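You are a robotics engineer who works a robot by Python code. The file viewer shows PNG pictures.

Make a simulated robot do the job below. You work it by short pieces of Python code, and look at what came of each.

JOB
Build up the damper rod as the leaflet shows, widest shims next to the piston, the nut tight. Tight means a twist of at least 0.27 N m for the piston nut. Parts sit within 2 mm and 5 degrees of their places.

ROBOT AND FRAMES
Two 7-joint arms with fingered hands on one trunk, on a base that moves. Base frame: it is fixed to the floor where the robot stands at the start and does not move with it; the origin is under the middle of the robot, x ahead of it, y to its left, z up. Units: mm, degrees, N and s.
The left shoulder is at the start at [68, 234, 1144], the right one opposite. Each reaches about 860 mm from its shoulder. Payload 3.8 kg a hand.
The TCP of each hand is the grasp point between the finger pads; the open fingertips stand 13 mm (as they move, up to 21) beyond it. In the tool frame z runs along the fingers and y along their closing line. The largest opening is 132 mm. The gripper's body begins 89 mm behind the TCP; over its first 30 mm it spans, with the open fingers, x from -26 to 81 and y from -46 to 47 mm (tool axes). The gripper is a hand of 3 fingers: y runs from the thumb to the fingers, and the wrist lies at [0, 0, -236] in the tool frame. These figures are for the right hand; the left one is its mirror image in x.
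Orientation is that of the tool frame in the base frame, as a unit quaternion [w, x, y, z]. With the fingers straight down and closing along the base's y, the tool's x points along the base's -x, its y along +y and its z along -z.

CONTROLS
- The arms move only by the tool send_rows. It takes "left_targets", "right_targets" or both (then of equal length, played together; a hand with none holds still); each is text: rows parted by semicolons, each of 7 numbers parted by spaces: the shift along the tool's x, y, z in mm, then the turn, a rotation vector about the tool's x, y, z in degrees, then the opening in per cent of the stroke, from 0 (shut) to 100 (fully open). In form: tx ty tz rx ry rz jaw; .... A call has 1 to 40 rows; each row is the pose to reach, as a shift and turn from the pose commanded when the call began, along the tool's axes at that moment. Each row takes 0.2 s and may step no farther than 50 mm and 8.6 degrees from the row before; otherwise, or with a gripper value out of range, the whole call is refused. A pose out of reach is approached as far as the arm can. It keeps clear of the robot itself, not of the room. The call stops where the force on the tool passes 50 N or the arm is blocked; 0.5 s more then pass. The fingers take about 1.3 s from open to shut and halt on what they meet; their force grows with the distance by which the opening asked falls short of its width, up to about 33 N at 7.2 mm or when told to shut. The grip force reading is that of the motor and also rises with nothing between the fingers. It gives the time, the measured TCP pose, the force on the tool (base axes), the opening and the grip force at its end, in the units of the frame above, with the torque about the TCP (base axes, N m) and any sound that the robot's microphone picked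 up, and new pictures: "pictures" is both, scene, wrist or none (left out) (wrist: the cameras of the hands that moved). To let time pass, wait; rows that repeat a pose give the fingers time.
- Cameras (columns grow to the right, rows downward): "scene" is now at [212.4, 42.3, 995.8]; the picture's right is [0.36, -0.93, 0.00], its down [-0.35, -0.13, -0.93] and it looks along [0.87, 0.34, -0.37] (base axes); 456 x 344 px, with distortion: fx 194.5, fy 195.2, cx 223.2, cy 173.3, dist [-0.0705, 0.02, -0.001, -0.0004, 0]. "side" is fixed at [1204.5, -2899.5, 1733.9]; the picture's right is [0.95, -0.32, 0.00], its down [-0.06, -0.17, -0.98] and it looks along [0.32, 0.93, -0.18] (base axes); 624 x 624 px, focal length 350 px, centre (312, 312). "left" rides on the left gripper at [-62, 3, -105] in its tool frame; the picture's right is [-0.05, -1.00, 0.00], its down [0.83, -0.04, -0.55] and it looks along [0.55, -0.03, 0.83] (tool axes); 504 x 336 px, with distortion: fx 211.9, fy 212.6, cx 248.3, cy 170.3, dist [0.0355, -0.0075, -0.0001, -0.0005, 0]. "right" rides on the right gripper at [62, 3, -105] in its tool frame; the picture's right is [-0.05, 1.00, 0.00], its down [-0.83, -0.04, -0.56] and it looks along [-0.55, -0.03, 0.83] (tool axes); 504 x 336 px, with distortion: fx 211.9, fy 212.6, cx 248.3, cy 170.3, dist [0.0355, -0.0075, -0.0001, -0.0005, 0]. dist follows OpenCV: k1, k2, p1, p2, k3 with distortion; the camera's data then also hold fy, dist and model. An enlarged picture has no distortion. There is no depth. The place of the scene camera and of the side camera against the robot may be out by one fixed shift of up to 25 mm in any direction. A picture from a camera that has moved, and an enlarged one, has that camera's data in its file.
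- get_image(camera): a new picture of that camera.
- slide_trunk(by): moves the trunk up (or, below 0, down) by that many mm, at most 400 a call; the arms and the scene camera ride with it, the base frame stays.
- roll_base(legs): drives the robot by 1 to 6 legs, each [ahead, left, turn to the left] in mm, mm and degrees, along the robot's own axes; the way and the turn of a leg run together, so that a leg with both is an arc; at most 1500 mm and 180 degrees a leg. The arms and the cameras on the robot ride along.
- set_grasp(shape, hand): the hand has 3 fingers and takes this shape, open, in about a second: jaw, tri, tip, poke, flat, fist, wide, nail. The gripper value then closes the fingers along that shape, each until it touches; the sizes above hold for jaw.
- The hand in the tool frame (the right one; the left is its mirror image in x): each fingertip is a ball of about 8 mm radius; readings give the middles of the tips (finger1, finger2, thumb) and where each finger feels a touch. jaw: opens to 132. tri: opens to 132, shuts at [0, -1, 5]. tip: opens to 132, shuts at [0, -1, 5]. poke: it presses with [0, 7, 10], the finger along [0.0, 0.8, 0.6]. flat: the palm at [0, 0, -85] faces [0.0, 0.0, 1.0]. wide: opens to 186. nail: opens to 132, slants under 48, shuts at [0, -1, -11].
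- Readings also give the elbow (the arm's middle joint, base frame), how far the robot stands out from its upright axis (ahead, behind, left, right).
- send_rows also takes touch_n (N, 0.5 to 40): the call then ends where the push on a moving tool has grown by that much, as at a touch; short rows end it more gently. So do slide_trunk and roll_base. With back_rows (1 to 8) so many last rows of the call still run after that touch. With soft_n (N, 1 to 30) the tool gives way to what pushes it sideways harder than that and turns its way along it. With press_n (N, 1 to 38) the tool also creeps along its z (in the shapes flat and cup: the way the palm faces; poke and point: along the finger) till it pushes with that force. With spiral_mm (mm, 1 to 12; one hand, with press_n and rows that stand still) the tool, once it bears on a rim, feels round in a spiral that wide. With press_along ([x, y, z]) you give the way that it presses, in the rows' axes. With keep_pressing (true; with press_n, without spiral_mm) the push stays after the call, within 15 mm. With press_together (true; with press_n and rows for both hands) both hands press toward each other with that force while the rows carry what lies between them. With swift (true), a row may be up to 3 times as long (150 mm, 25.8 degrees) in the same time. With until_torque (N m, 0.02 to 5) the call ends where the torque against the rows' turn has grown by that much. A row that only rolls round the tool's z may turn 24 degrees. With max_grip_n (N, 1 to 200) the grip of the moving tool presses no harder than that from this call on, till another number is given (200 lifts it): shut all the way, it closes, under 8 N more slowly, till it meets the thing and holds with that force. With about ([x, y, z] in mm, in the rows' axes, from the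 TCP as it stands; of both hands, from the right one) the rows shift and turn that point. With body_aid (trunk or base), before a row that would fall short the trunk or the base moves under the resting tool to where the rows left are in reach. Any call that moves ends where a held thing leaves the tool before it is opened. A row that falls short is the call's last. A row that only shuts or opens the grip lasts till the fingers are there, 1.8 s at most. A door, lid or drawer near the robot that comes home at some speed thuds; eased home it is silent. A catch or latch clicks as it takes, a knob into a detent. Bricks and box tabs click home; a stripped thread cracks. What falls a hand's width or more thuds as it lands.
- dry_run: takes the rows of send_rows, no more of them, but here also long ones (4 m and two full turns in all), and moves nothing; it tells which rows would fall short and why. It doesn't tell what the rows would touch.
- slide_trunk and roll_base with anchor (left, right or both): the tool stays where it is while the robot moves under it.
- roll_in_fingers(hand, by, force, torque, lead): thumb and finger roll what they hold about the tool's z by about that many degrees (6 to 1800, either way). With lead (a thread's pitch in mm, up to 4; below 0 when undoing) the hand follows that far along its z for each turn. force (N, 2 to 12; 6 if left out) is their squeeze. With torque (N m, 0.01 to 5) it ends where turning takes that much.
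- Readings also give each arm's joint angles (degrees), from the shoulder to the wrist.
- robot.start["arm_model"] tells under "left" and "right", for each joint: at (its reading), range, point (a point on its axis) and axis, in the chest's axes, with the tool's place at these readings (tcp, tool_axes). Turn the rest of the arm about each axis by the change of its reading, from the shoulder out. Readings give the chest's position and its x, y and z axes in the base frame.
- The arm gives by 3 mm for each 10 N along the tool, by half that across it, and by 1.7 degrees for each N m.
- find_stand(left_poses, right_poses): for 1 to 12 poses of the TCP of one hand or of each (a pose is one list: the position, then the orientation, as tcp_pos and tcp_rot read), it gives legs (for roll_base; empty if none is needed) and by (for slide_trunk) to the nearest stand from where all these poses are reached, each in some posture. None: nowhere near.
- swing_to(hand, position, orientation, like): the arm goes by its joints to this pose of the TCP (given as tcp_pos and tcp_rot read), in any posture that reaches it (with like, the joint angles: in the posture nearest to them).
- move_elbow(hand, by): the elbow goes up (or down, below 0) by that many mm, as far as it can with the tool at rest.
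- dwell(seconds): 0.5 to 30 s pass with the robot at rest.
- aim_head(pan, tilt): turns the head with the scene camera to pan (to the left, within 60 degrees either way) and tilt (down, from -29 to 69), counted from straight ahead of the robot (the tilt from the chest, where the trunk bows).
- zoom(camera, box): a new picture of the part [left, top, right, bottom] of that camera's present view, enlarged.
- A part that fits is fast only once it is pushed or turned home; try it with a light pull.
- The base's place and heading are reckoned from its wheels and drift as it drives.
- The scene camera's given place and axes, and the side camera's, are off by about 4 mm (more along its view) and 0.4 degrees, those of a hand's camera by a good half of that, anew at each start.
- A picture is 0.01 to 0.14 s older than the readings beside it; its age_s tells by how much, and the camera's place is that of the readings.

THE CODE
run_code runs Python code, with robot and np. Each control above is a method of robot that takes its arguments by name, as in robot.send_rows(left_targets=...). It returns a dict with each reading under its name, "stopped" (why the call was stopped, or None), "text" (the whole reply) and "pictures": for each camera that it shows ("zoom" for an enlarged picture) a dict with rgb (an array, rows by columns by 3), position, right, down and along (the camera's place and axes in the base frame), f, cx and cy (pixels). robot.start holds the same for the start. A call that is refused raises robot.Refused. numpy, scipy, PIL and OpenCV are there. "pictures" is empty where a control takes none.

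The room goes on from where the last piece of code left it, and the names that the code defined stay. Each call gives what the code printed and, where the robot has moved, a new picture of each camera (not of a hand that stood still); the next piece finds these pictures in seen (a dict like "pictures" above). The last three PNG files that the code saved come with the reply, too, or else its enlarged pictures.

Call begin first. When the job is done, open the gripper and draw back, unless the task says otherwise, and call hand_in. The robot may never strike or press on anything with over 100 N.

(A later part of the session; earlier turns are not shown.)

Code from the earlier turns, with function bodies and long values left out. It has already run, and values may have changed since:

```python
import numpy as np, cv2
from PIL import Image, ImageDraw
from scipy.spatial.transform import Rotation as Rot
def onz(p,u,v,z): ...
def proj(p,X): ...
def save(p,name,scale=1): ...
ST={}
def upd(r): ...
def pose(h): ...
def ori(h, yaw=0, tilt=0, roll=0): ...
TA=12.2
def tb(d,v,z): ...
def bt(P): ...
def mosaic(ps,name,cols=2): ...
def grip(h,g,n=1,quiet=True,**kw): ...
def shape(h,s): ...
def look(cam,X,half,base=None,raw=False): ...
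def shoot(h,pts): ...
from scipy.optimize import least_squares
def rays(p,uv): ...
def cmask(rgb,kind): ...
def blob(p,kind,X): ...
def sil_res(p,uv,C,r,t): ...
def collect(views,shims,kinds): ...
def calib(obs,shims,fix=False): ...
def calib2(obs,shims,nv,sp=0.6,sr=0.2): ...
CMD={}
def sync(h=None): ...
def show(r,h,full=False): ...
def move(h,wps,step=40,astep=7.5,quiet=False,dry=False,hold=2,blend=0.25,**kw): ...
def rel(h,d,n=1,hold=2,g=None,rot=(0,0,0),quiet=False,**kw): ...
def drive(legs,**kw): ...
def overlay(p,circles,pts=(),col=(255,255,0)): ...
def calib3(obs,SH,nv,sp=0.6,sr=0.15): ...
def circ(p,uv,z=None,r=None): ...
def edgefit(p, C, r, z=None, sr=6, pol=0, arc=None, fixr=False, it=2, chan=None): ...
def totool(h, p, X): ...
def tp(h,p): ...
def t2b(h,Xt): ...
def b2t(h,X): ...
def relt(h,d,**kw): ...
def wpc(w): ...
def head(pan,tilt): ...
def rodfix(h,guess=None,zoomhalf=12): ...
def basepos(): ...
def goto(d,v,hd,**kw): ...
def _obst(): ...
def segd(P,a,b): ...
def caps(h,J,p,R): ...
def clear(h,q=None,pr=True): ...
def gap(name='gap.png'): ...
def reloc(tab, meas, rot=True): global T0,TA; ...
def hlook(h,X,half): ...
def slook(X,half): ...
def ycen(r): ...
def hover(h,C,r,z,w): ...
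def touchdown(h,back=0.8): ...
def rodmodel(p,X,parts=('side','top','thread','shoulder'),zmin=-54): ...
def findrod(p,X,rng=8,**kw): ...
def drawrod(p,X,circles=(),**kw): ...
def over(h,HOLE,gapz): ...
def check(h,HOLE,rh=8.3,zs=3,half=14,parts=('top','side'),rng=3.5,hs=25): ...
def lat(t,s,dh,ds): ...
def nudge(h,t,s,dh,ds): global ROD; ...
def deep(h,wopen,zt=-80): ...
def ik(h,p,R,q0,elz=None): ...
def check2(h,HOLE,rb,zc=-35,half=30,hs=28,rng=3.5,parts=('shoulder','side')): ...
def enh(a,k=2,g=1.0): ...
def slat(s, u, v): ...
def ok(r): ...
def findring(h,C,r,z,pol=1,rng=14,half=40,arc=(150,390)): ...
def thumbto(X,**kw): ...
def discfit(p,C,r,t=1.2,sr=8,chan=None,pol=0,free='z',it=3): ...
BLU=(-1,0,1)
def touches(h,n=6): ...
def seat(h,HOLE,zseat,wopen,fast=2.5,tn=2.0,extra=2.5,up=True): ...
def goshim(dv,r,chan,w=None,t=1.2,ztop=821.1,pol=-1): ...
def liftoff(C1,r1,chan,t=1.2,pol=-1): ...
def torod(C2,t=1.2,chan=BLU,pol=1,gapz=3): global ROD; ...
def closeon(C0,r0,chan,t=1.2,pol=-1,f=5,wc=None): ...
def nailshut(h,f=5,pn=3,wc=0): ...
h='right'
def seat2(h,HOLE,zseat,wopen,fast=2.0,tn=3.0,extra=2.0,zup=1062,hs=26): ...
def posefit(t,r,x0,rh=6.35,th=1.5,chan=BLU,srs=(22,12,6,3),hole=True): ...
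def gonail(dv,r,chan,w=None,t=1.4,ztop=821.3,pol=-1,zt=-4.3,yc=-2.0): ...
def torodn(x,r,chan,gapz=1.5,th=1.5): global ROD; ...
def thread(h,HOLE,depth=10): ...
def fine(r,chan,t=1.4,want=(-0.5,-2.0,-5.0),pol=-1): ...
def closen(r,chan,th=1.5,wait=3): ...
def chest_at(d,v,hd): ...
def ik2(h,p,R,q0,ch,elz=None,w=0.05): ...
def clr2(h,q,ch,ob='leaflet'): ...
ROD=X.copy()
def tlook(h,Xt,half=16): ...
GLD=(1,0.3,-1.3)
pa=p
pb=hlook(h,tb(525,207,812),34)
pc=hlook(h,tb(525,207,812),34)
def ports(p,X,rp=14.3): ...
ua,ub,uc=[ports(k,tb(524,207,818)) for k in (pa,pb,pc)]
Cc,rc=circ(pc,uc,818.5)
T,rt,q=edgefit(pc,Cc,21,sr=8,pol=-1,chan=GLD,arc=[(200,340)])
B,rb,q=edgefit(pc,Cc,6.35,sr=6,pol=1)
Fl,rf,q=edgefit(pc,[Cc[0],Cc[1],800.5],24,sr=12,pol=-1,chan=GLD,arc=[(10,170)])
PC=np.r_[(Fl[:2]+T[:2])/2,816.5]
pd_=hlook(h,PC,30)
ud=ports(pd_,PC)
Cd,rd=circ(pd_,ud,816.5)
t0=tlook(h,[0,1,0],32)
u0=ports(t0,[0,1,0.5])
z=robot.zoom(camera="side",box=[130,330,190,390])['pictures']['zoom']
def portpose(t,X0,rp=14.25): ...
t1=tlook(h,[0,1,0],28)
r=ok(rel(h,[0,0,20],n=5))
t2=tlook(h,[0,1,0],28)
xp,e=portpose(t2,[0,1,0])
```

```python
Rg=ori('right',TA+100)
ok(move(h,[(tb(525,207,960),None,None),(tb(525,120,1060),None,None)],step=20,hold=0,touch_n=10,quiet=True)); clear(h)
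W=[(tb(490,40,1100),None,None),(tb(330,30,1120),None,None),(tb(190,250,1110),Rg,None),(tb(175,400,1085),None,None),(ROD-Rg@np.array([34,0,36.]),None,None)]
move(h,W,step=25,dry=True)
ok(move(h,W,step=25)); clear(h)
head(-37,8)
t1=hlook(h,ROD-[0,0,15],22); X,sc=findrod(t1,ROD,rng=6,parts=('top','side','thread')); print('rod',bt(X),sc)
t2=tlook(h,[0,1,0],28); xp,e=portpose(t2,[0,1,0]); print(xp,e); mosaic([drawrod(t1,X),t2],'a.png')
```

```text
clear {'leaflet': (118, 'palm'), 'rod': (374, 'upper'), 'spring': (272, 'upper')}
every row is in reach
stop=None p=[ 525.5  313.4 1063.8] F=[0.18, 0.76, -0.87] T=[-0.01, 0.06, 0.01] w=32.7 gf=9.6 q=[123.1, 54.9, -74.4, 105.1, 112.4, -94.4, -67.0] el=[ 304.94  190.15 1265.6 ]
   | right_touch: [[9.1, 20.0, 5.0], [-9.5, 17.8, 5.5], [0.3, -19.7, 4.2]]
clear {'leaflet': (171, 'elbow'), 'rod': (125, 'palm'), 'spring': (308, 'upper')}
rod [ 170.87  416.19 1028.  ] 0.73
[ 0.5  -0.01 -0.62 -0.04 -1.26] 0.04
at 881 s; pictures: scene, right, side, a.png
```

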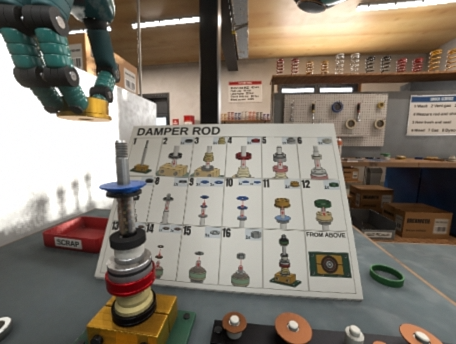

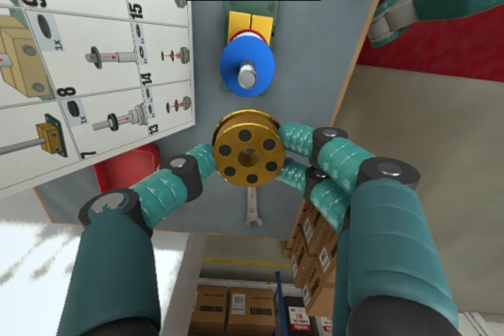

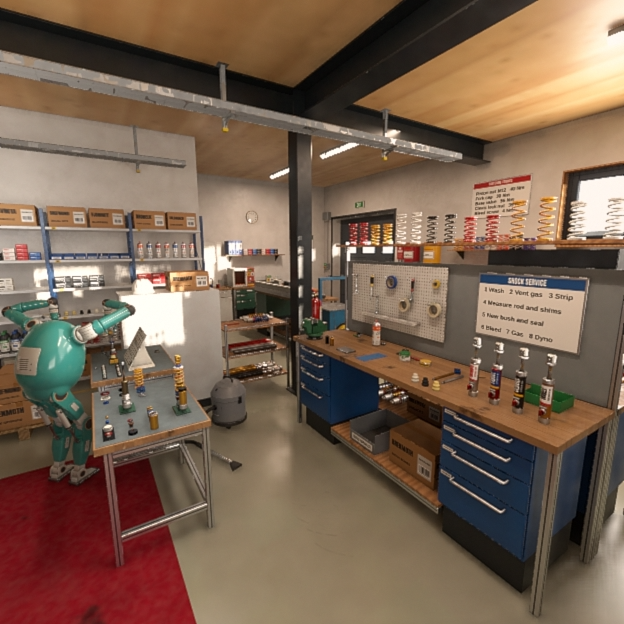

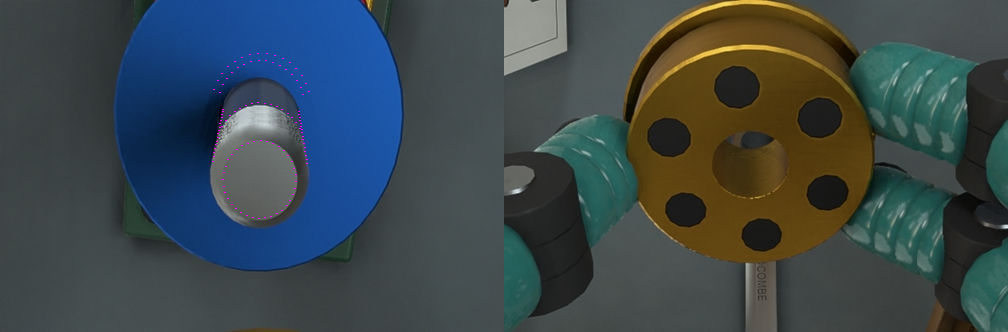

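```python
ROD=X.copy(); n=Rot.from_rotvec(np.radians([xp[3],xp[4],0])).as_matrix()[:,2]; HOLE=xp[:3]+17*n; print(HOLE)
ok(rel(h,[0,0,0],rot=CMD[h][1]@np.array([0,1.0,0]),quiet=True)); print('axis in base',CMD[h][1]@n, pose(h)[1]@n)
head(-12,6)
ok(over(h,HOLE,3))
def check3(h,HOLE,rb,zd,rd,chan,hs=32):
    Hb=t2b(h,HOLE); t=hlook(h,Hb+[0,0,-14],40); C,_,q=discfit(t,[ROD[0],ROD[1],zd],rd,1.4,sr=12,chan=chan,pol=-1,free='r',it=4); s=slook(Hb,hs)
    print('disc-hole (tool)',b2t(h,C)-HOLE,round(_,2),q)
    mosaic([cv2.resize(overlay(t,[(Hb,rb),(C,_)]),None,fx=1.5,fy=1.5,interpolation=cv2.INTER_CUBIC),cv2.resize(np.asarray(s['rgb']),None,fx=1.5,fy=1.5,interpolation=cv2.INTER_CUBIC)],'a.png')
    return t,s
t_,s_=check3(h,HOLE,23.5,982,21.9,BLU)
```

```text
[ 0.13 -0.   16.38]
axis in base [-0.  0. -1.] [-0.  0. -1.]
disc-hole (tool) [-0.57  0.49 49.  ] 21.31 0.28
at 885 s; pictures: scene, right, side, a.png
```

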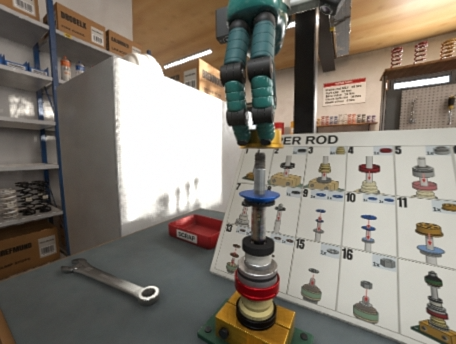

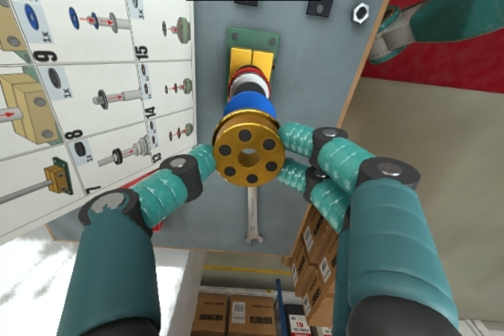

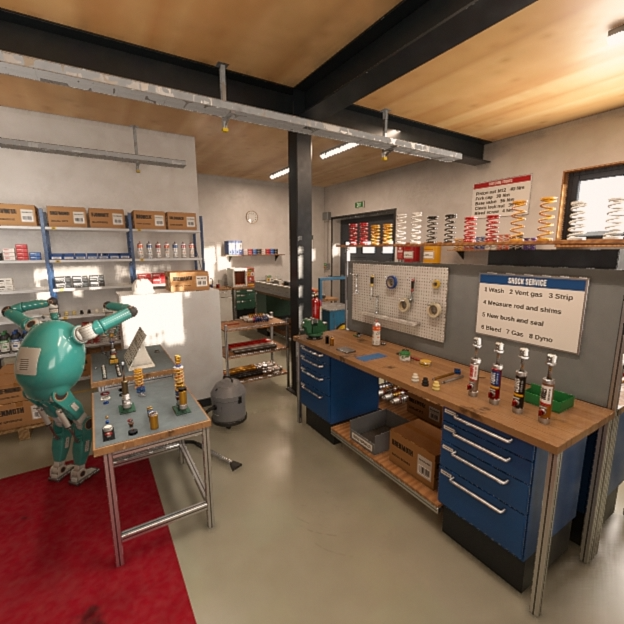

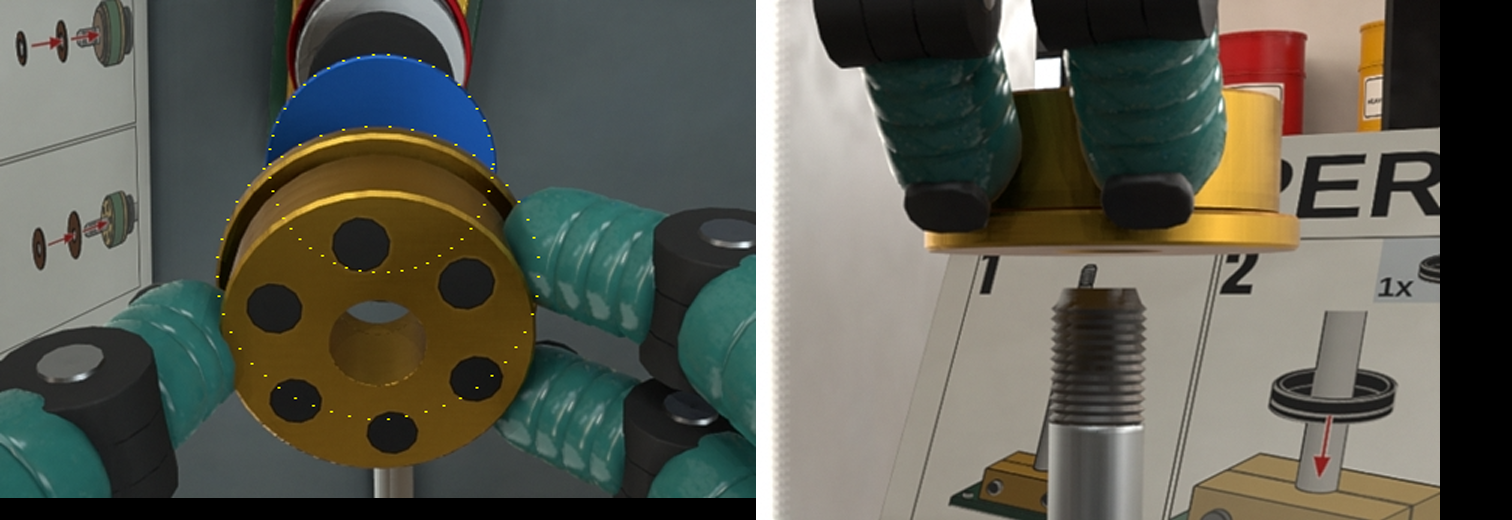

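```python
nudge(h,t_,s_,0.4,-1.6); ok(rel(h,[0,0,-3],n=3,touch_n=3,quiet=True)); t_,s_=check3(h,HOLE,23.5,982,21.9,BLU)
```

```text
disc-hole (tool) [ 0.82 -0.14 46.02] 21.07 0.24
at 887 s; pictures: scene, right, side, a.png
```

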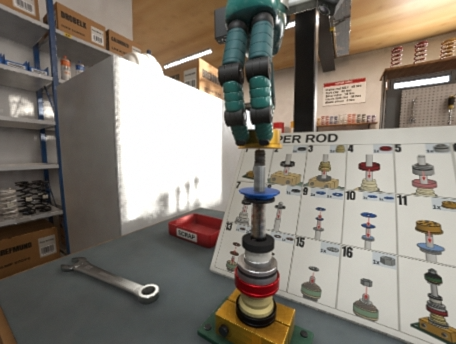

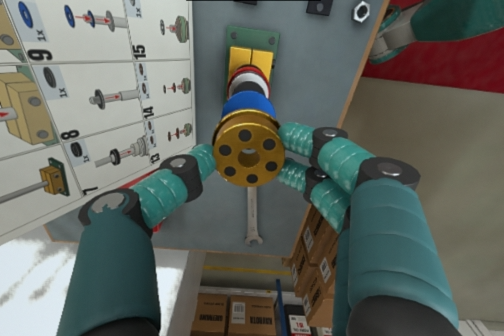

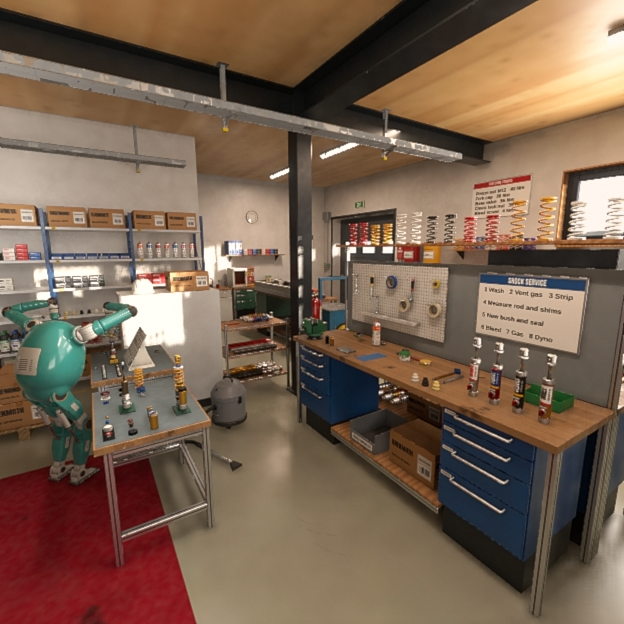

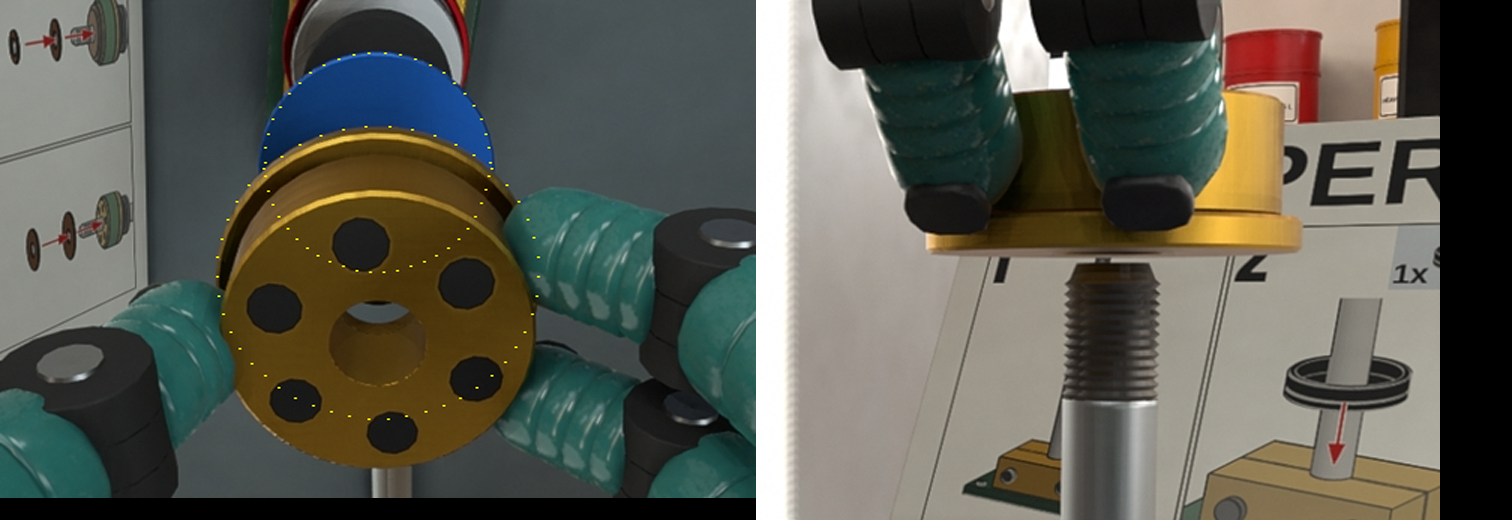

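```python
if thread(h,HOLE,20):
    t2=tlook(h,[0,1,0],28); xp2,e=portpose(t2,[0,1,0]); print(xp2,e)
    print(seat2(h,HOLE,981,58,tn=3.5,extra=3,zup=1075,hs=32))
```

```text
[ 0.63  0.5  -0.72  0.85 -0.74] 0.02
stop=Y:stopped in row 8 (right hand): the force on the tool changed by as much as was asked; the commanded pose now l p=[537.9 281.1 999.9] F=[1.9, -0.1, 0.7] T=[0.0, -0.04, 0.0] w=32.6 gf=10.1
   | right_touch: [[9.2, 20.1, 4.9], [-8.8, 17.8, 5.0], [0.2, -18.8, 3.7]]
bottom at 983.5282496679495
stop=None p=[537.8 281.1 999.6] F=[0.37, 0.15, 0.64] T=[0.03, 0.01, 0.01] w=57.2 gf=0.1
True
at 903 s; pictures: scene, right, side, a.png
```

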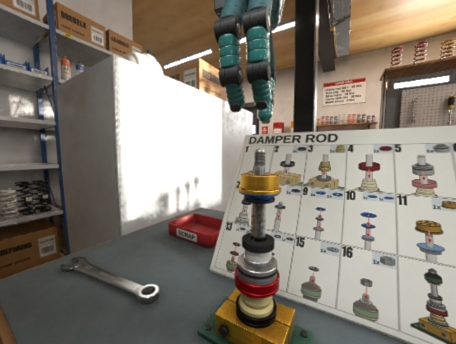

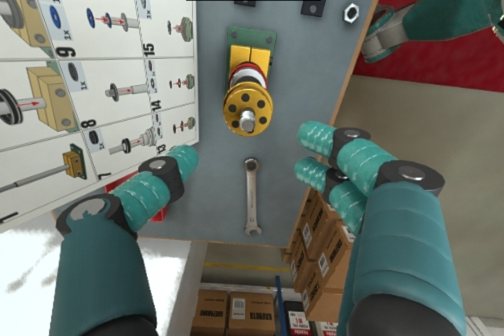

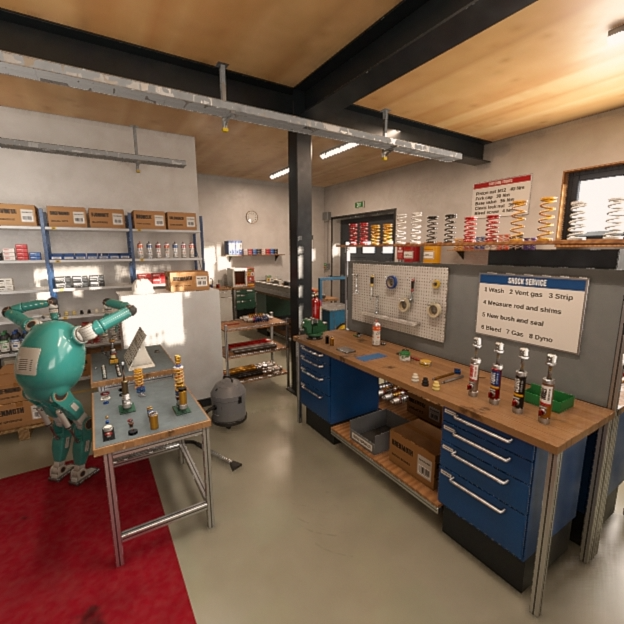

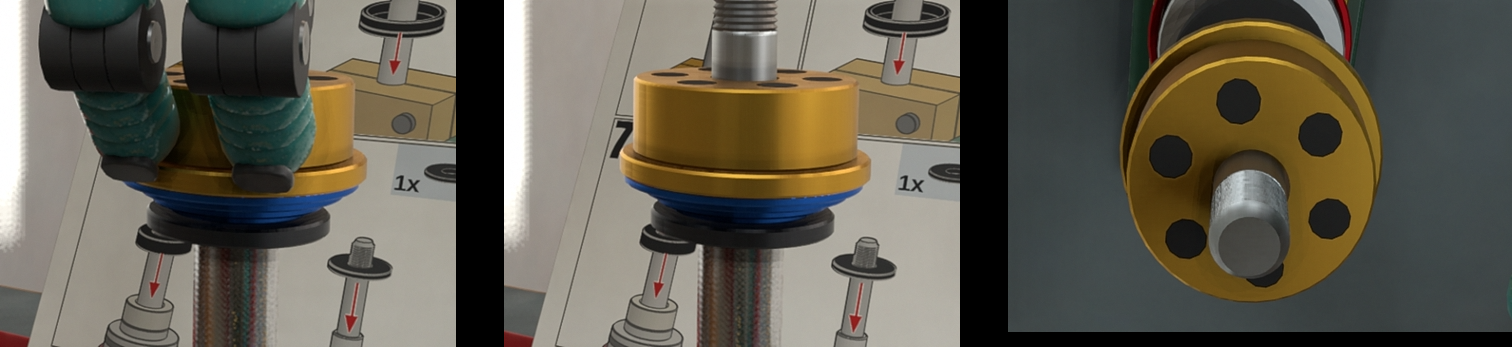

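```python
Rb=ori('right',TA+120)
W=[(tb(175,380,1090),None,None),(tb(200,200,1090),None,wpc(64)),(tb(290,35,1050),Rb,None),(tb(315,35,920),None,None)]
move(h,W,step=25,dry=True); ok(move(h,W,step=25,touch_n=10)); clear(h)
head(-58,35)
GRN=(-1,1.6,-0.6)
pa=hlook(h,tb(318,57,808),40); s=slook(tb(318,57,808),50); mosaic([overlay(pa,[(tb(318,57,812),23.5)]),s],'a.png')
```

```text
every row is in reach
stop=None p=[754.7 -63.9 918.8] F=[-0.39, 0.5, -0.33] T=[0.0, -0.01, 0.01] w=63.5 gf=0.0 q=[110.3, 137.6, -103.5, 134.2, 96.5, -76.9, -148.6] el=[ 148.1  -203.86 1217.6 ]
clear {'leaflet': (60, 'palm'), 'rod': (373, 'palm'), 'spring': (105, 'cam')}
at 926 s; pictures: scene, right, side, a.png
```

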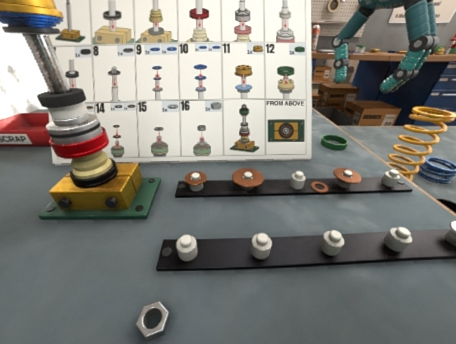

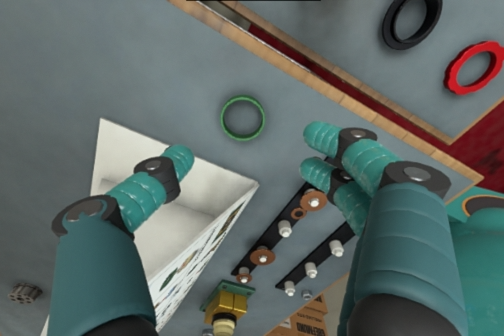

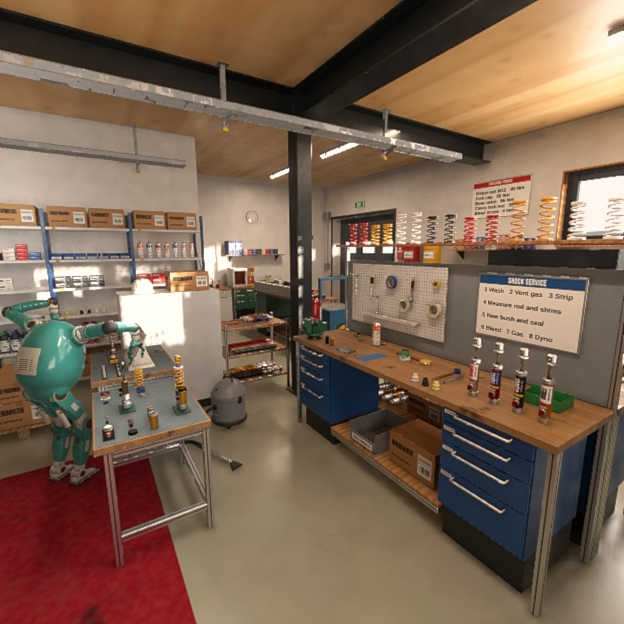

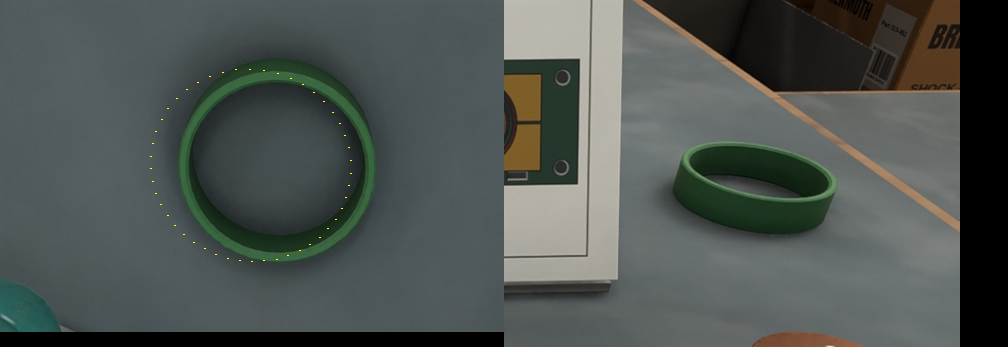

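```python
def tubefit(p,x0,free,chan=GRN,srs=(16,10,5,3),up=1):
    # x: cx,cy,ztop,rx,ry,R,r,H ; up=+1 base frame, -1 tool frame
    rgb=np.asarray(p['rgb']).astype(np.float32); g=cv2.GaussianBlur(np.minimum(rgb[...,1]-rgb[...,0],rgb[...,1]-rgb[...,2])/(rgb[...,1]+25),(0,0),0.9)
    b=cv2.GaussianBlur(rgb,(0,0),1.0); teal=((b[...,1]-b[...,0]>0.38*b[...,1])&(b[...,2]<1.12*b[...,1])&(b[...,2]>0.76*b[...,1])).astype(np.uint8); teal=cv2.dilate(teal,np.ones((7,7),np.uint8))
    a=np.radians(np.arange(0,360,4.)); E=np.c_[np.cos(a),np.sin(a),0*a]; x=np.array(x0,float); free=list(free)
    def model(x):
        R=Rot.from_rotvec(np.radians([x[3],x[4],0])).as_matrix(); Er=E@R.T; n=-up*R[:,2]; o=p['position']-x[:3]
        return np.r_[x[:3]+x[5]*Er+np.outer(Er@o>x[5],n*x[7]),x[:3]+x[6]*Er+np.outer(Er@o<x[6],n*x[7])],np.r_[Er,-Er]
    for sr in srs:
        P,N=model(x); uv=proj(p,P); n=proj(p,P+.1*N)-uv; n/=np.linalg.norm(n,axis=1)[:,None]
        s=np.arange(-sr,sr+.01,.5); XY=uv[:,None,:]+s[None,:,None]*n[:,None,:]
        d=-np.gradient(cv2.remap(g,XY[...,0].astype(np.float32),XY[...,1].astype(np.float32),cv2.INTER_LINEAR,borderMode=cv2.BORDER_REPLICATE),axis=1); pts=uv+s[d.argmax(1)][:,None]*n
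        m=(d.max(1)>0.25*np.median(d.max(1)))&(cv2.remap(teal,pts[:,:1].astype(np.float32),pts[:,1:].astype(np.float32),cv2.INTER_NEAREST).ravel()==0)
        def f(y):
            xx=x.copy(); xx[free]=y; return ((proj(p,model(xx)[0])-pts)*n).sum(1)[m]
        q=least_squares(f,x[free],loss='cauchy',f_scale=max(0.6,sr/5)); x[free]=q.x
    im=Image.fromarray(np.asarray(p['rgb'])); dd=ImageDraw.Draw(im)
    for u,v in proj(p,model(x)[0]): dd.point((u,v),fill=(255,255,0))
    return x,round(float(np.sum(np.abs(q.fun)<0.8)/len(m)),2),np.array(im)
C=onz(pa,277,165,812); xa,q,ima=tubefit(pa,[*C,0,0,23,20.8,11.5],[0,1,5,6,7]); print(bt(xa[:3]),xa[5:],q)
ok(hover(h,xa,23,850,64)); clear(h)
pb=hlook(h,xa[:3],34); xb,q,imb=tubefit(pb,xa,[0,1,5,6,7]); print(bt(xb[:3]),xb[5:],q)
s=slook(xb[:3]+[0,0,90],150); mosaic([ima,imb,s],'a.png',3)
```

```text
[312.49  54.41 812.  ] [23.34 20.8  10.56] 0.95
clear {'leaflet': (30, 'palm'), 'rod': (348, 'wrist'), 'spring': (63, 'cam')}
[311.58  54.2  812.  ] [23.34 20.84 10.61] 0.95
at 928 s; pictures: scene, right, side, a.png
```

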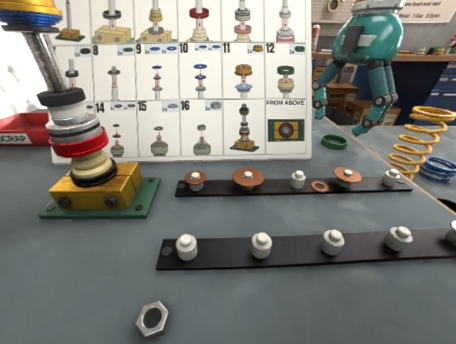

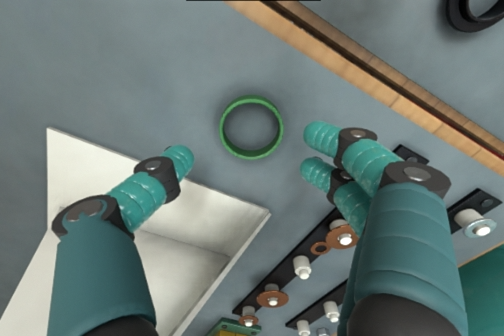

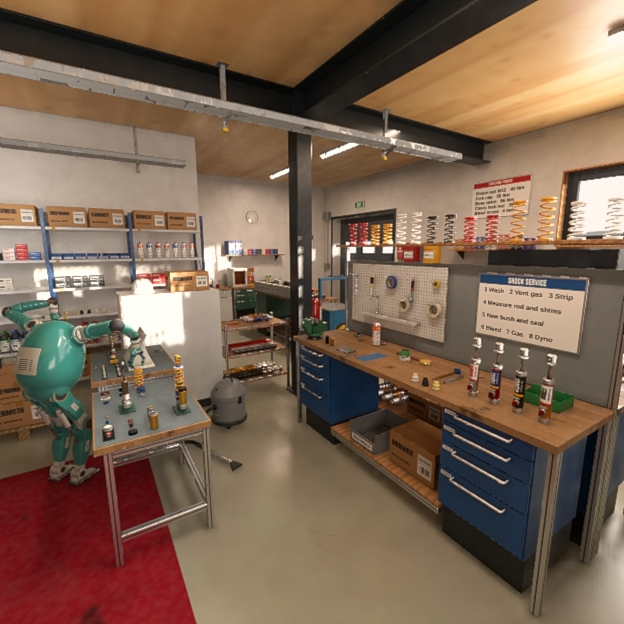

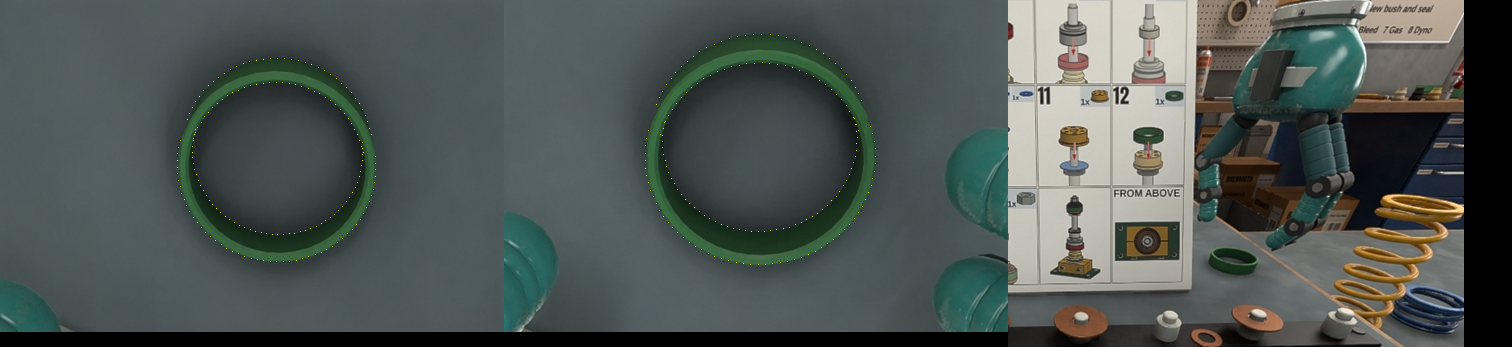

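```python
p=bt(CMD[h][0]); ok(move(h,[(tb(p[0],25,900),None,None)],step=15,quiet=True))
shape(h,'nail')
for w in (54,51,48):
    grip(h,wpc(w),n=2); print(w,ST['right_grip_width'],ST['right_fingertips'])
```

```text
54 54.2 [[11.9, 35.1, -6.8], [-11.5, 35.3, -6.5], [0.0, -36.5, -7.1]]
51 41.2 [[11.8, 28.9, -8.4], [-12.3, 28.4, -8.2], [-0.3, -28.3, -10.1]]
48 48.8 [[11.8, 31.9, -10.9], [-12.1, 31.9, -9.9], [0.4, -32.9, -11.5]]
at 934 s; pictures: scene, right, side
```

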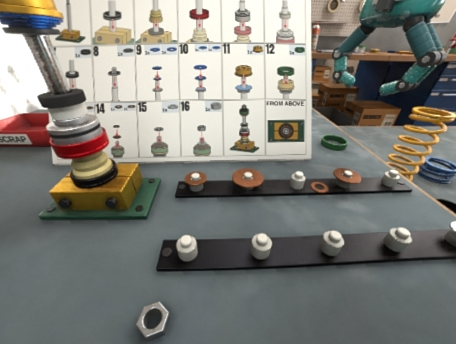

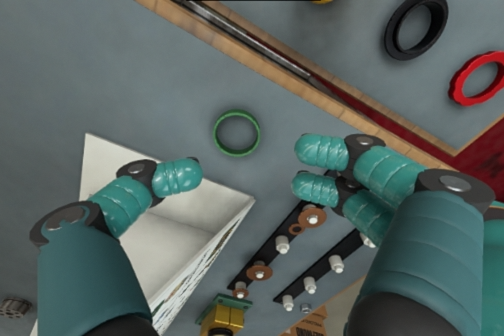

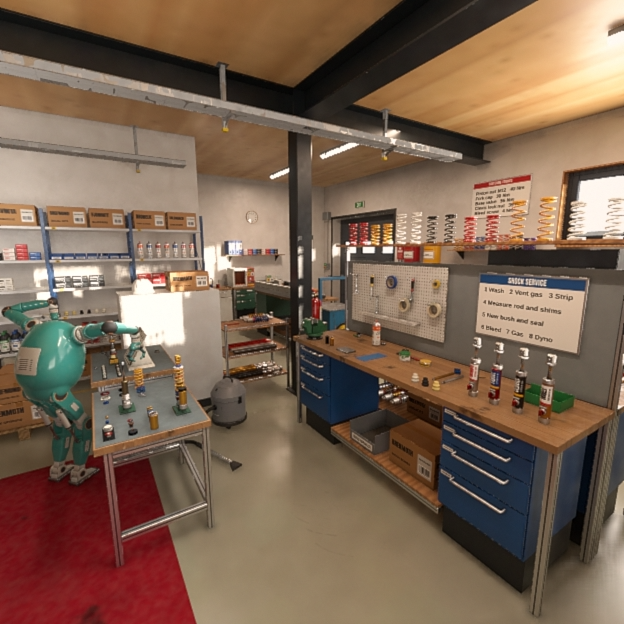

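```python
def hovt(h,C,Xt,step=8):
    p,R=CMD[h]; d=np.array(C,float)-R@np.array(Xt,float)-p
    return ok(rel(h,d,n=max(1,int(np.ceil(np.linalg.norm(d)/step))),quiet=True,touch_n=5))
hovt(h,xb[:3],[0,0,30]); clear(h); hovt(h,xb[:3],[0,0,2.5]); clear(h)
BND=[23.4,20.9,10.6]
t0=tlook(h,[0,0,6],34); xt,q,im=tubefit(t0,[0,0,2.5,0,0,*BND],[0,1,2],up=-1); print(xt,q,pose(h)[0][2])
ok(relt(h,[xt[0],xt[1],0],quiet=True))
t0=tlook(h,[0,0,6],34); xt,q,im=tubefit(t0,[0,0,xt[2],0,0,*BND],[0,1,2],up=-1); print(xt,q); save(im,'a.png',1.5)
```

```text
clear {'leaflet': (31, 'palm'), 'rod': (349, 'wrist'), 'spring': (57, 'cam')}
clear {'leaflet': (30, 'palm'), 'rod': (347, 'wrist'), 'spring': (50, 'cam')}
[-1.    0.21  1.46  0.    0.   23.4  20.9  10.6 ] 0.84 812.2
[ 0.59 -0.25  2.44  0.    0.   23.4  20.9  10.6 ] 0.87
at 940 s; pictures: scene, right, side, a.png
```

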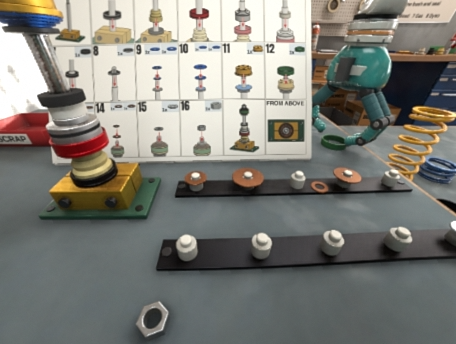

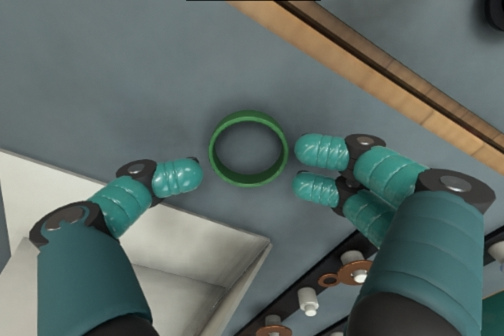

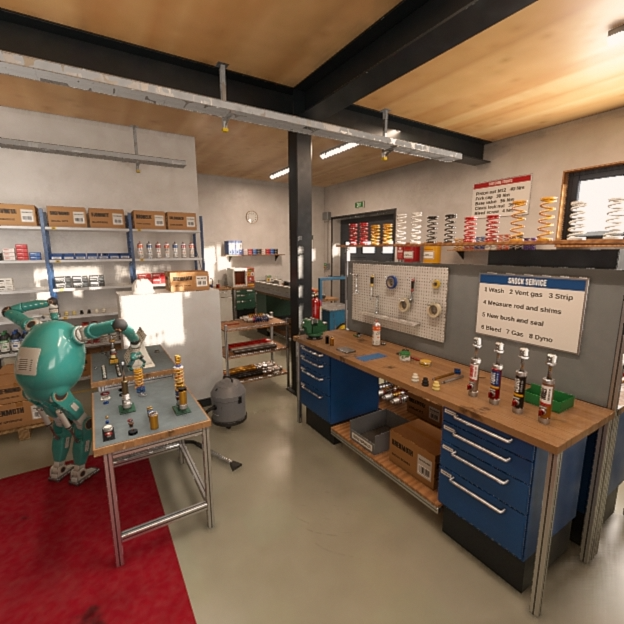

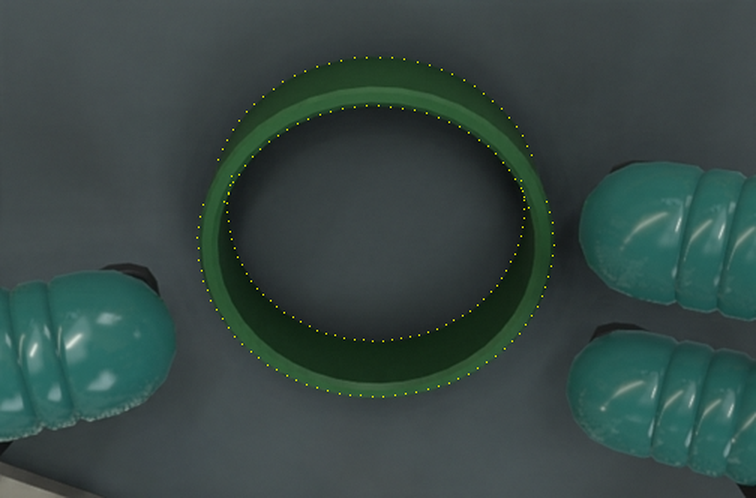

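```python
r=rel(h,[0,0,-11],n=8,hold=0,touch_n=2.5)
if not r['stopped']: r=rel(h,[0,0,-8],n=10,hold=0,touch_n=2.0)
t0=tlook(h,[0,0,-8],34); xt,q,im=tubefit(t0,[0,0,-13,0,0,*BND],[0,1,2],up=-1); print(xt,q)
s=slook(t2b(h,[0,0,-8]),45); mosaic([im,s],'a.png')
```

```text
stop=None p=[746.5 -46.8 802.7] F=[0.0, 0.1, 0.1] T=[-0.02, 0.06, 0.01] w=48.9 gf=0.0
stop=Y:stopped in row 9 (right hand): the force on the tool changed by as much as was asked; the commanded pose now l p=[747.7 -46.  798.6] F=[-0.6, -0.4, -0.2] T=[0.0, 0.0, 0.02] w=48.5 gf=0.1
   | right_touch: [-, [-11.7, 28.0, -2.1], -]
[  0.91  -0.8  -13.89   0.     0.    23.4   20.9   10.6 ] 0.81
at 944 s; pictures: scene, right, side, a.png
```

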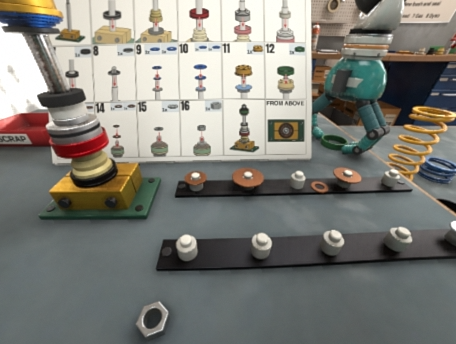

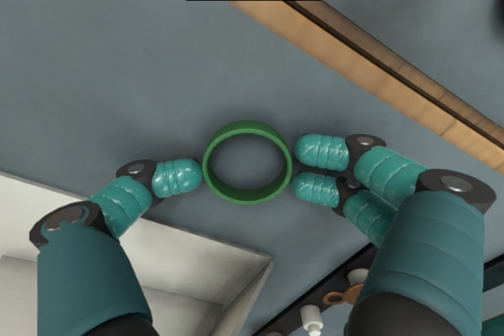

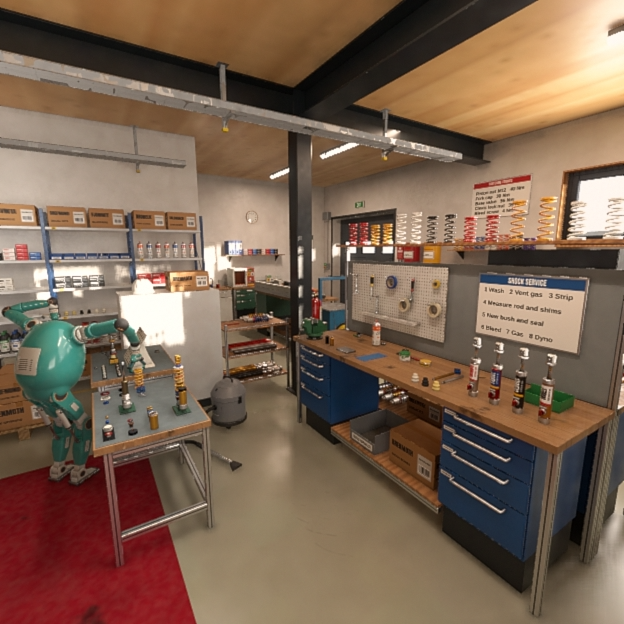

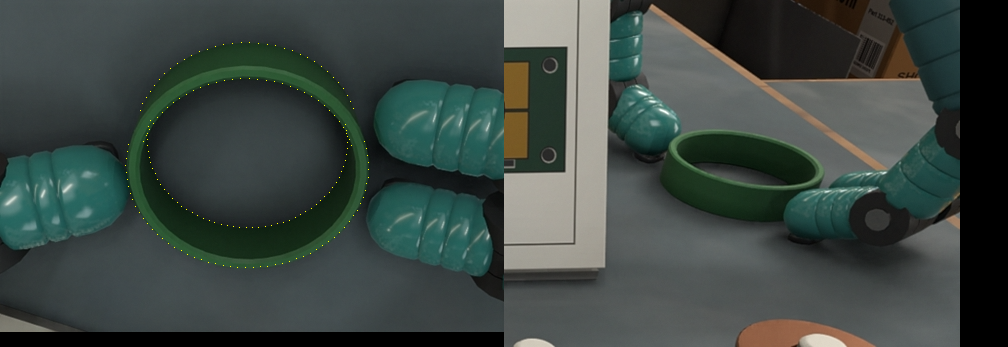

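```python
r=grip(h,0,n=3,max_grip_n=5); show(r,h); print(touches(h,3).ravel())
t0=tlook(h,[0,0,-8],34); x0,q,im0=tubefit(t0,xt,[0,1,2,3,4],up=-1); print(x0,q)
ok(rel(h,[0,0,15],n=5)); 
t0=tlook(h,[0,0,-8],34); x0,q,im0=tubefit(t0,x0,[0,1,2,3,4],up=-1); print(x0,q)
robot.dwell(seconds=6); print(touches(h,3).ravel())
t0=tlook(h,[0,0,-8],34); x1,q,im1=tubefit(t0,x0,[0,1,2,3,4],up=-1); print(x1,q); mosaic([im0,im1],'a.png')
```

```text
stop=None p=[747.7 -46.  798.5] F=[0.1, 0.01, -0.04] T=[0.0, -0.03, -0.01] w=39.9 gf=5.2
   | right_touch: [[9.5, 23.5, -11.2], [-7.7, 22.3, -11.1], [-0.2, -21.8, -11.6]]
[  9.97  23.07 -10.87  -7.97  22.07 -11.2    0.27 -22.07 -11.7 ]
[  1.04  -0.02 -13.98  -0.07  -0.11  23.4   20.9   10.6 ] 0.72
stop=None p=[747.7 -45.  813.1] F=[0.03, -0.38, -0.08] T=[-0.02, 0.01, 0.03] w=39.9 gf=4.5
   | right_touch: [[11.0, 23.7, -11.6], [-7.9, 22.4, -11.2], [-0.1, -22.6, -12.2]]
[  1.01  -0.02 -13.86  -0.08  -0.34  23.4   20.9   10.6 ] 0.8
[ 10.    22.9  -10.77  -7.93  21.9  -11.03   0.3  -21.93 -11.97]
[  1.02  -0.04 -13.89  -0.09  -0.32  23.4   20.9   10.6 ] 0.81
at 956 s; pictures: scene, right, side, a.png
```

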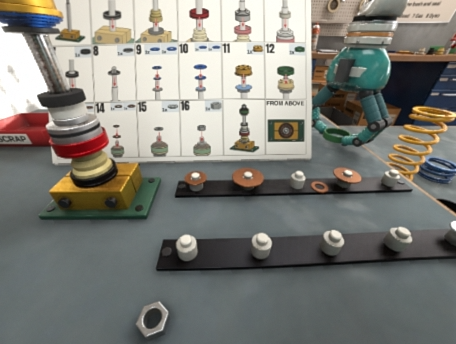

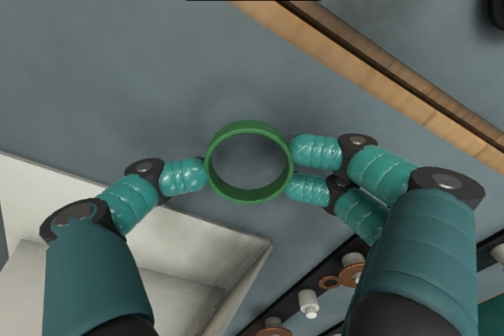

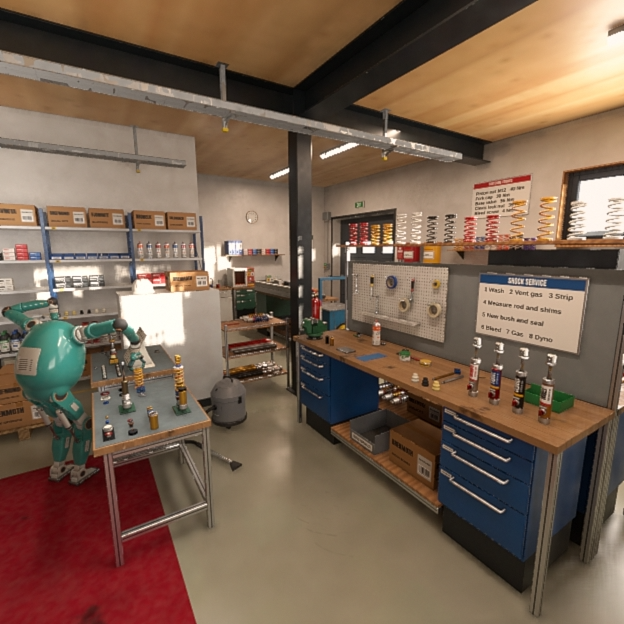

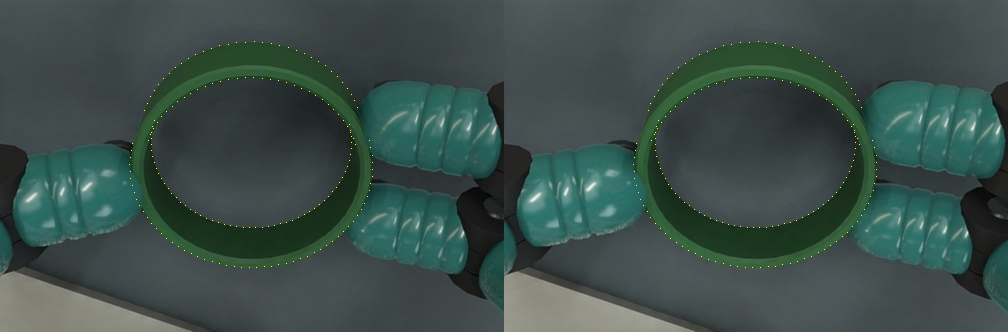

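```python
Rg=ori('right',TA+100); HOLE=np.array([x1[0],x1[1],-2.7])
W=[(tb(311,48,860),None,None),(tb(305,35,920),None,None),(tb(280,35,1050),None,None),(tb(200,200,1070),Rg,None),(ROD+[0,0,25]-Rg@HOLE,None,None)]
move(h,W,step=25,dry=True); ok(move(h,W,step=25)); clear(h)
head(-12,6)
t0=tlook(h,[0,0,-8],34); x1,q,im1=tubefit(t0,x1,[0,1,2,3,4],up=-1); print(x1,q)
t1=hlook(h,ROD-[0,0,25],32); mosaic([im1,t1],'a.png')
```

```text
every row is in reach
stop=None p=[ 535.8  282.2 1051.1] F=[-0.07, 0.75, -0.02] T=[0.02, 0.02, -0.04] w=40.2 gf=5.4 q=[118.7, 60.0, -70.3, 112.7, 111.2, -95.1, -64.9] el=[ 321.17  165.11 1252.3 ]
   | right_touch: [[9.7, 22.8, -11.7], [-8.2, 20.7, -11.2], [0.9, -23.0, -12.5]]
clear {'leaflet': (149, 'elbow'), 'rod': (108, 'palm'), 'spring': (296, 'upper')}
[  1.2    0.27 -14.17   0.87  -2.57  23.4   20.9   10.6 ] 0.8
at 963 s; pictures: scene, right, side, a.png
```

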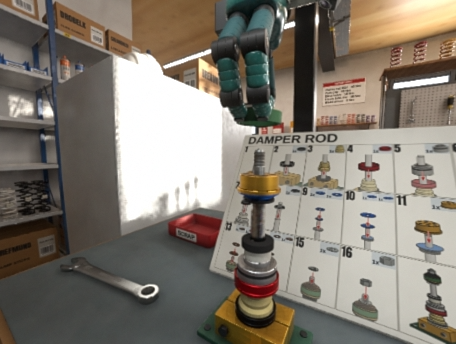

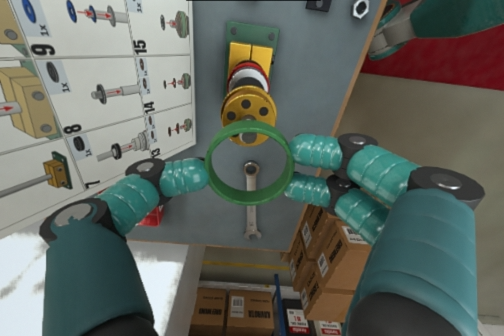

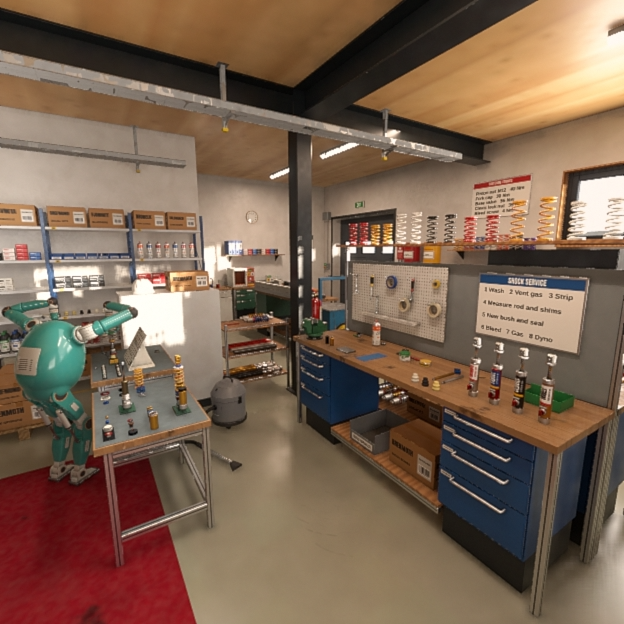

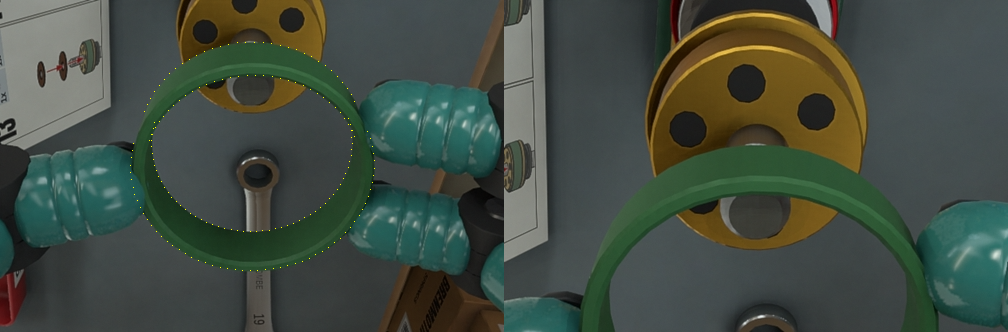

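```python
n=Rot.from_rotvec(np.radians([x1[3],x1[4],0])).as_matrix()[:,2]; HOLE=x1[:3]+11.2*n; print(HOLE)
def level(h,n,about,k=1.0):
    nb=CMD[h][1]@n; rv=np.cross(nb,[0,0,-1])*k; Rr=Rot.from_rotvec(rv).as_matrix(); a=CMD[h][1]@about
    return ok(rel(h,a-Rr@a,rot=np.degrees(rv),n=2,quiet=True))
level(h,n,HOLE)
ok(over(h,HOLE,-24.5))
def checkb():
    global x1
    t0=tlook(h,[0,0,-4],32); x1,q,im1=tubefit(t0,x1,[0,1,2,3,4],up=-1,srs=(6,4,3)); print('band',x1[:5],q)
    Hb=t2b(h,HOLE); t=hlook(h,Hb,30); s=slook(Hb,34)
    try:
        u=ports(t0,[HOLE[0],HOLE[1],b2t(h,[ROD[0],ROD[1],999.5])[2]]); print(len(u),circ(t0,u,r=14.25))
    except Exception as e: print(e)
    mosaic([cv2.resize(im1,None,fx=1.5,fy=1.5,interpolation=cv2.INTER_CUBIC),cv2.resize(np.asarray(s['rgb']),None,fx=1.5,fy=1.5,interpolation=cv2.INTER_CUBIC)],'a.png'); return t,s
t_,s_=checkb()
```

```text
[ 0.7   0.1  -2.98]
band [  1.16  -0.23 -13.99  -0.09  -2.25] 0.69
3 (array([ 125.23,    6.47, -209.54]), 14.25)
at 968 s; pictures: scene, right, side, a.png
```

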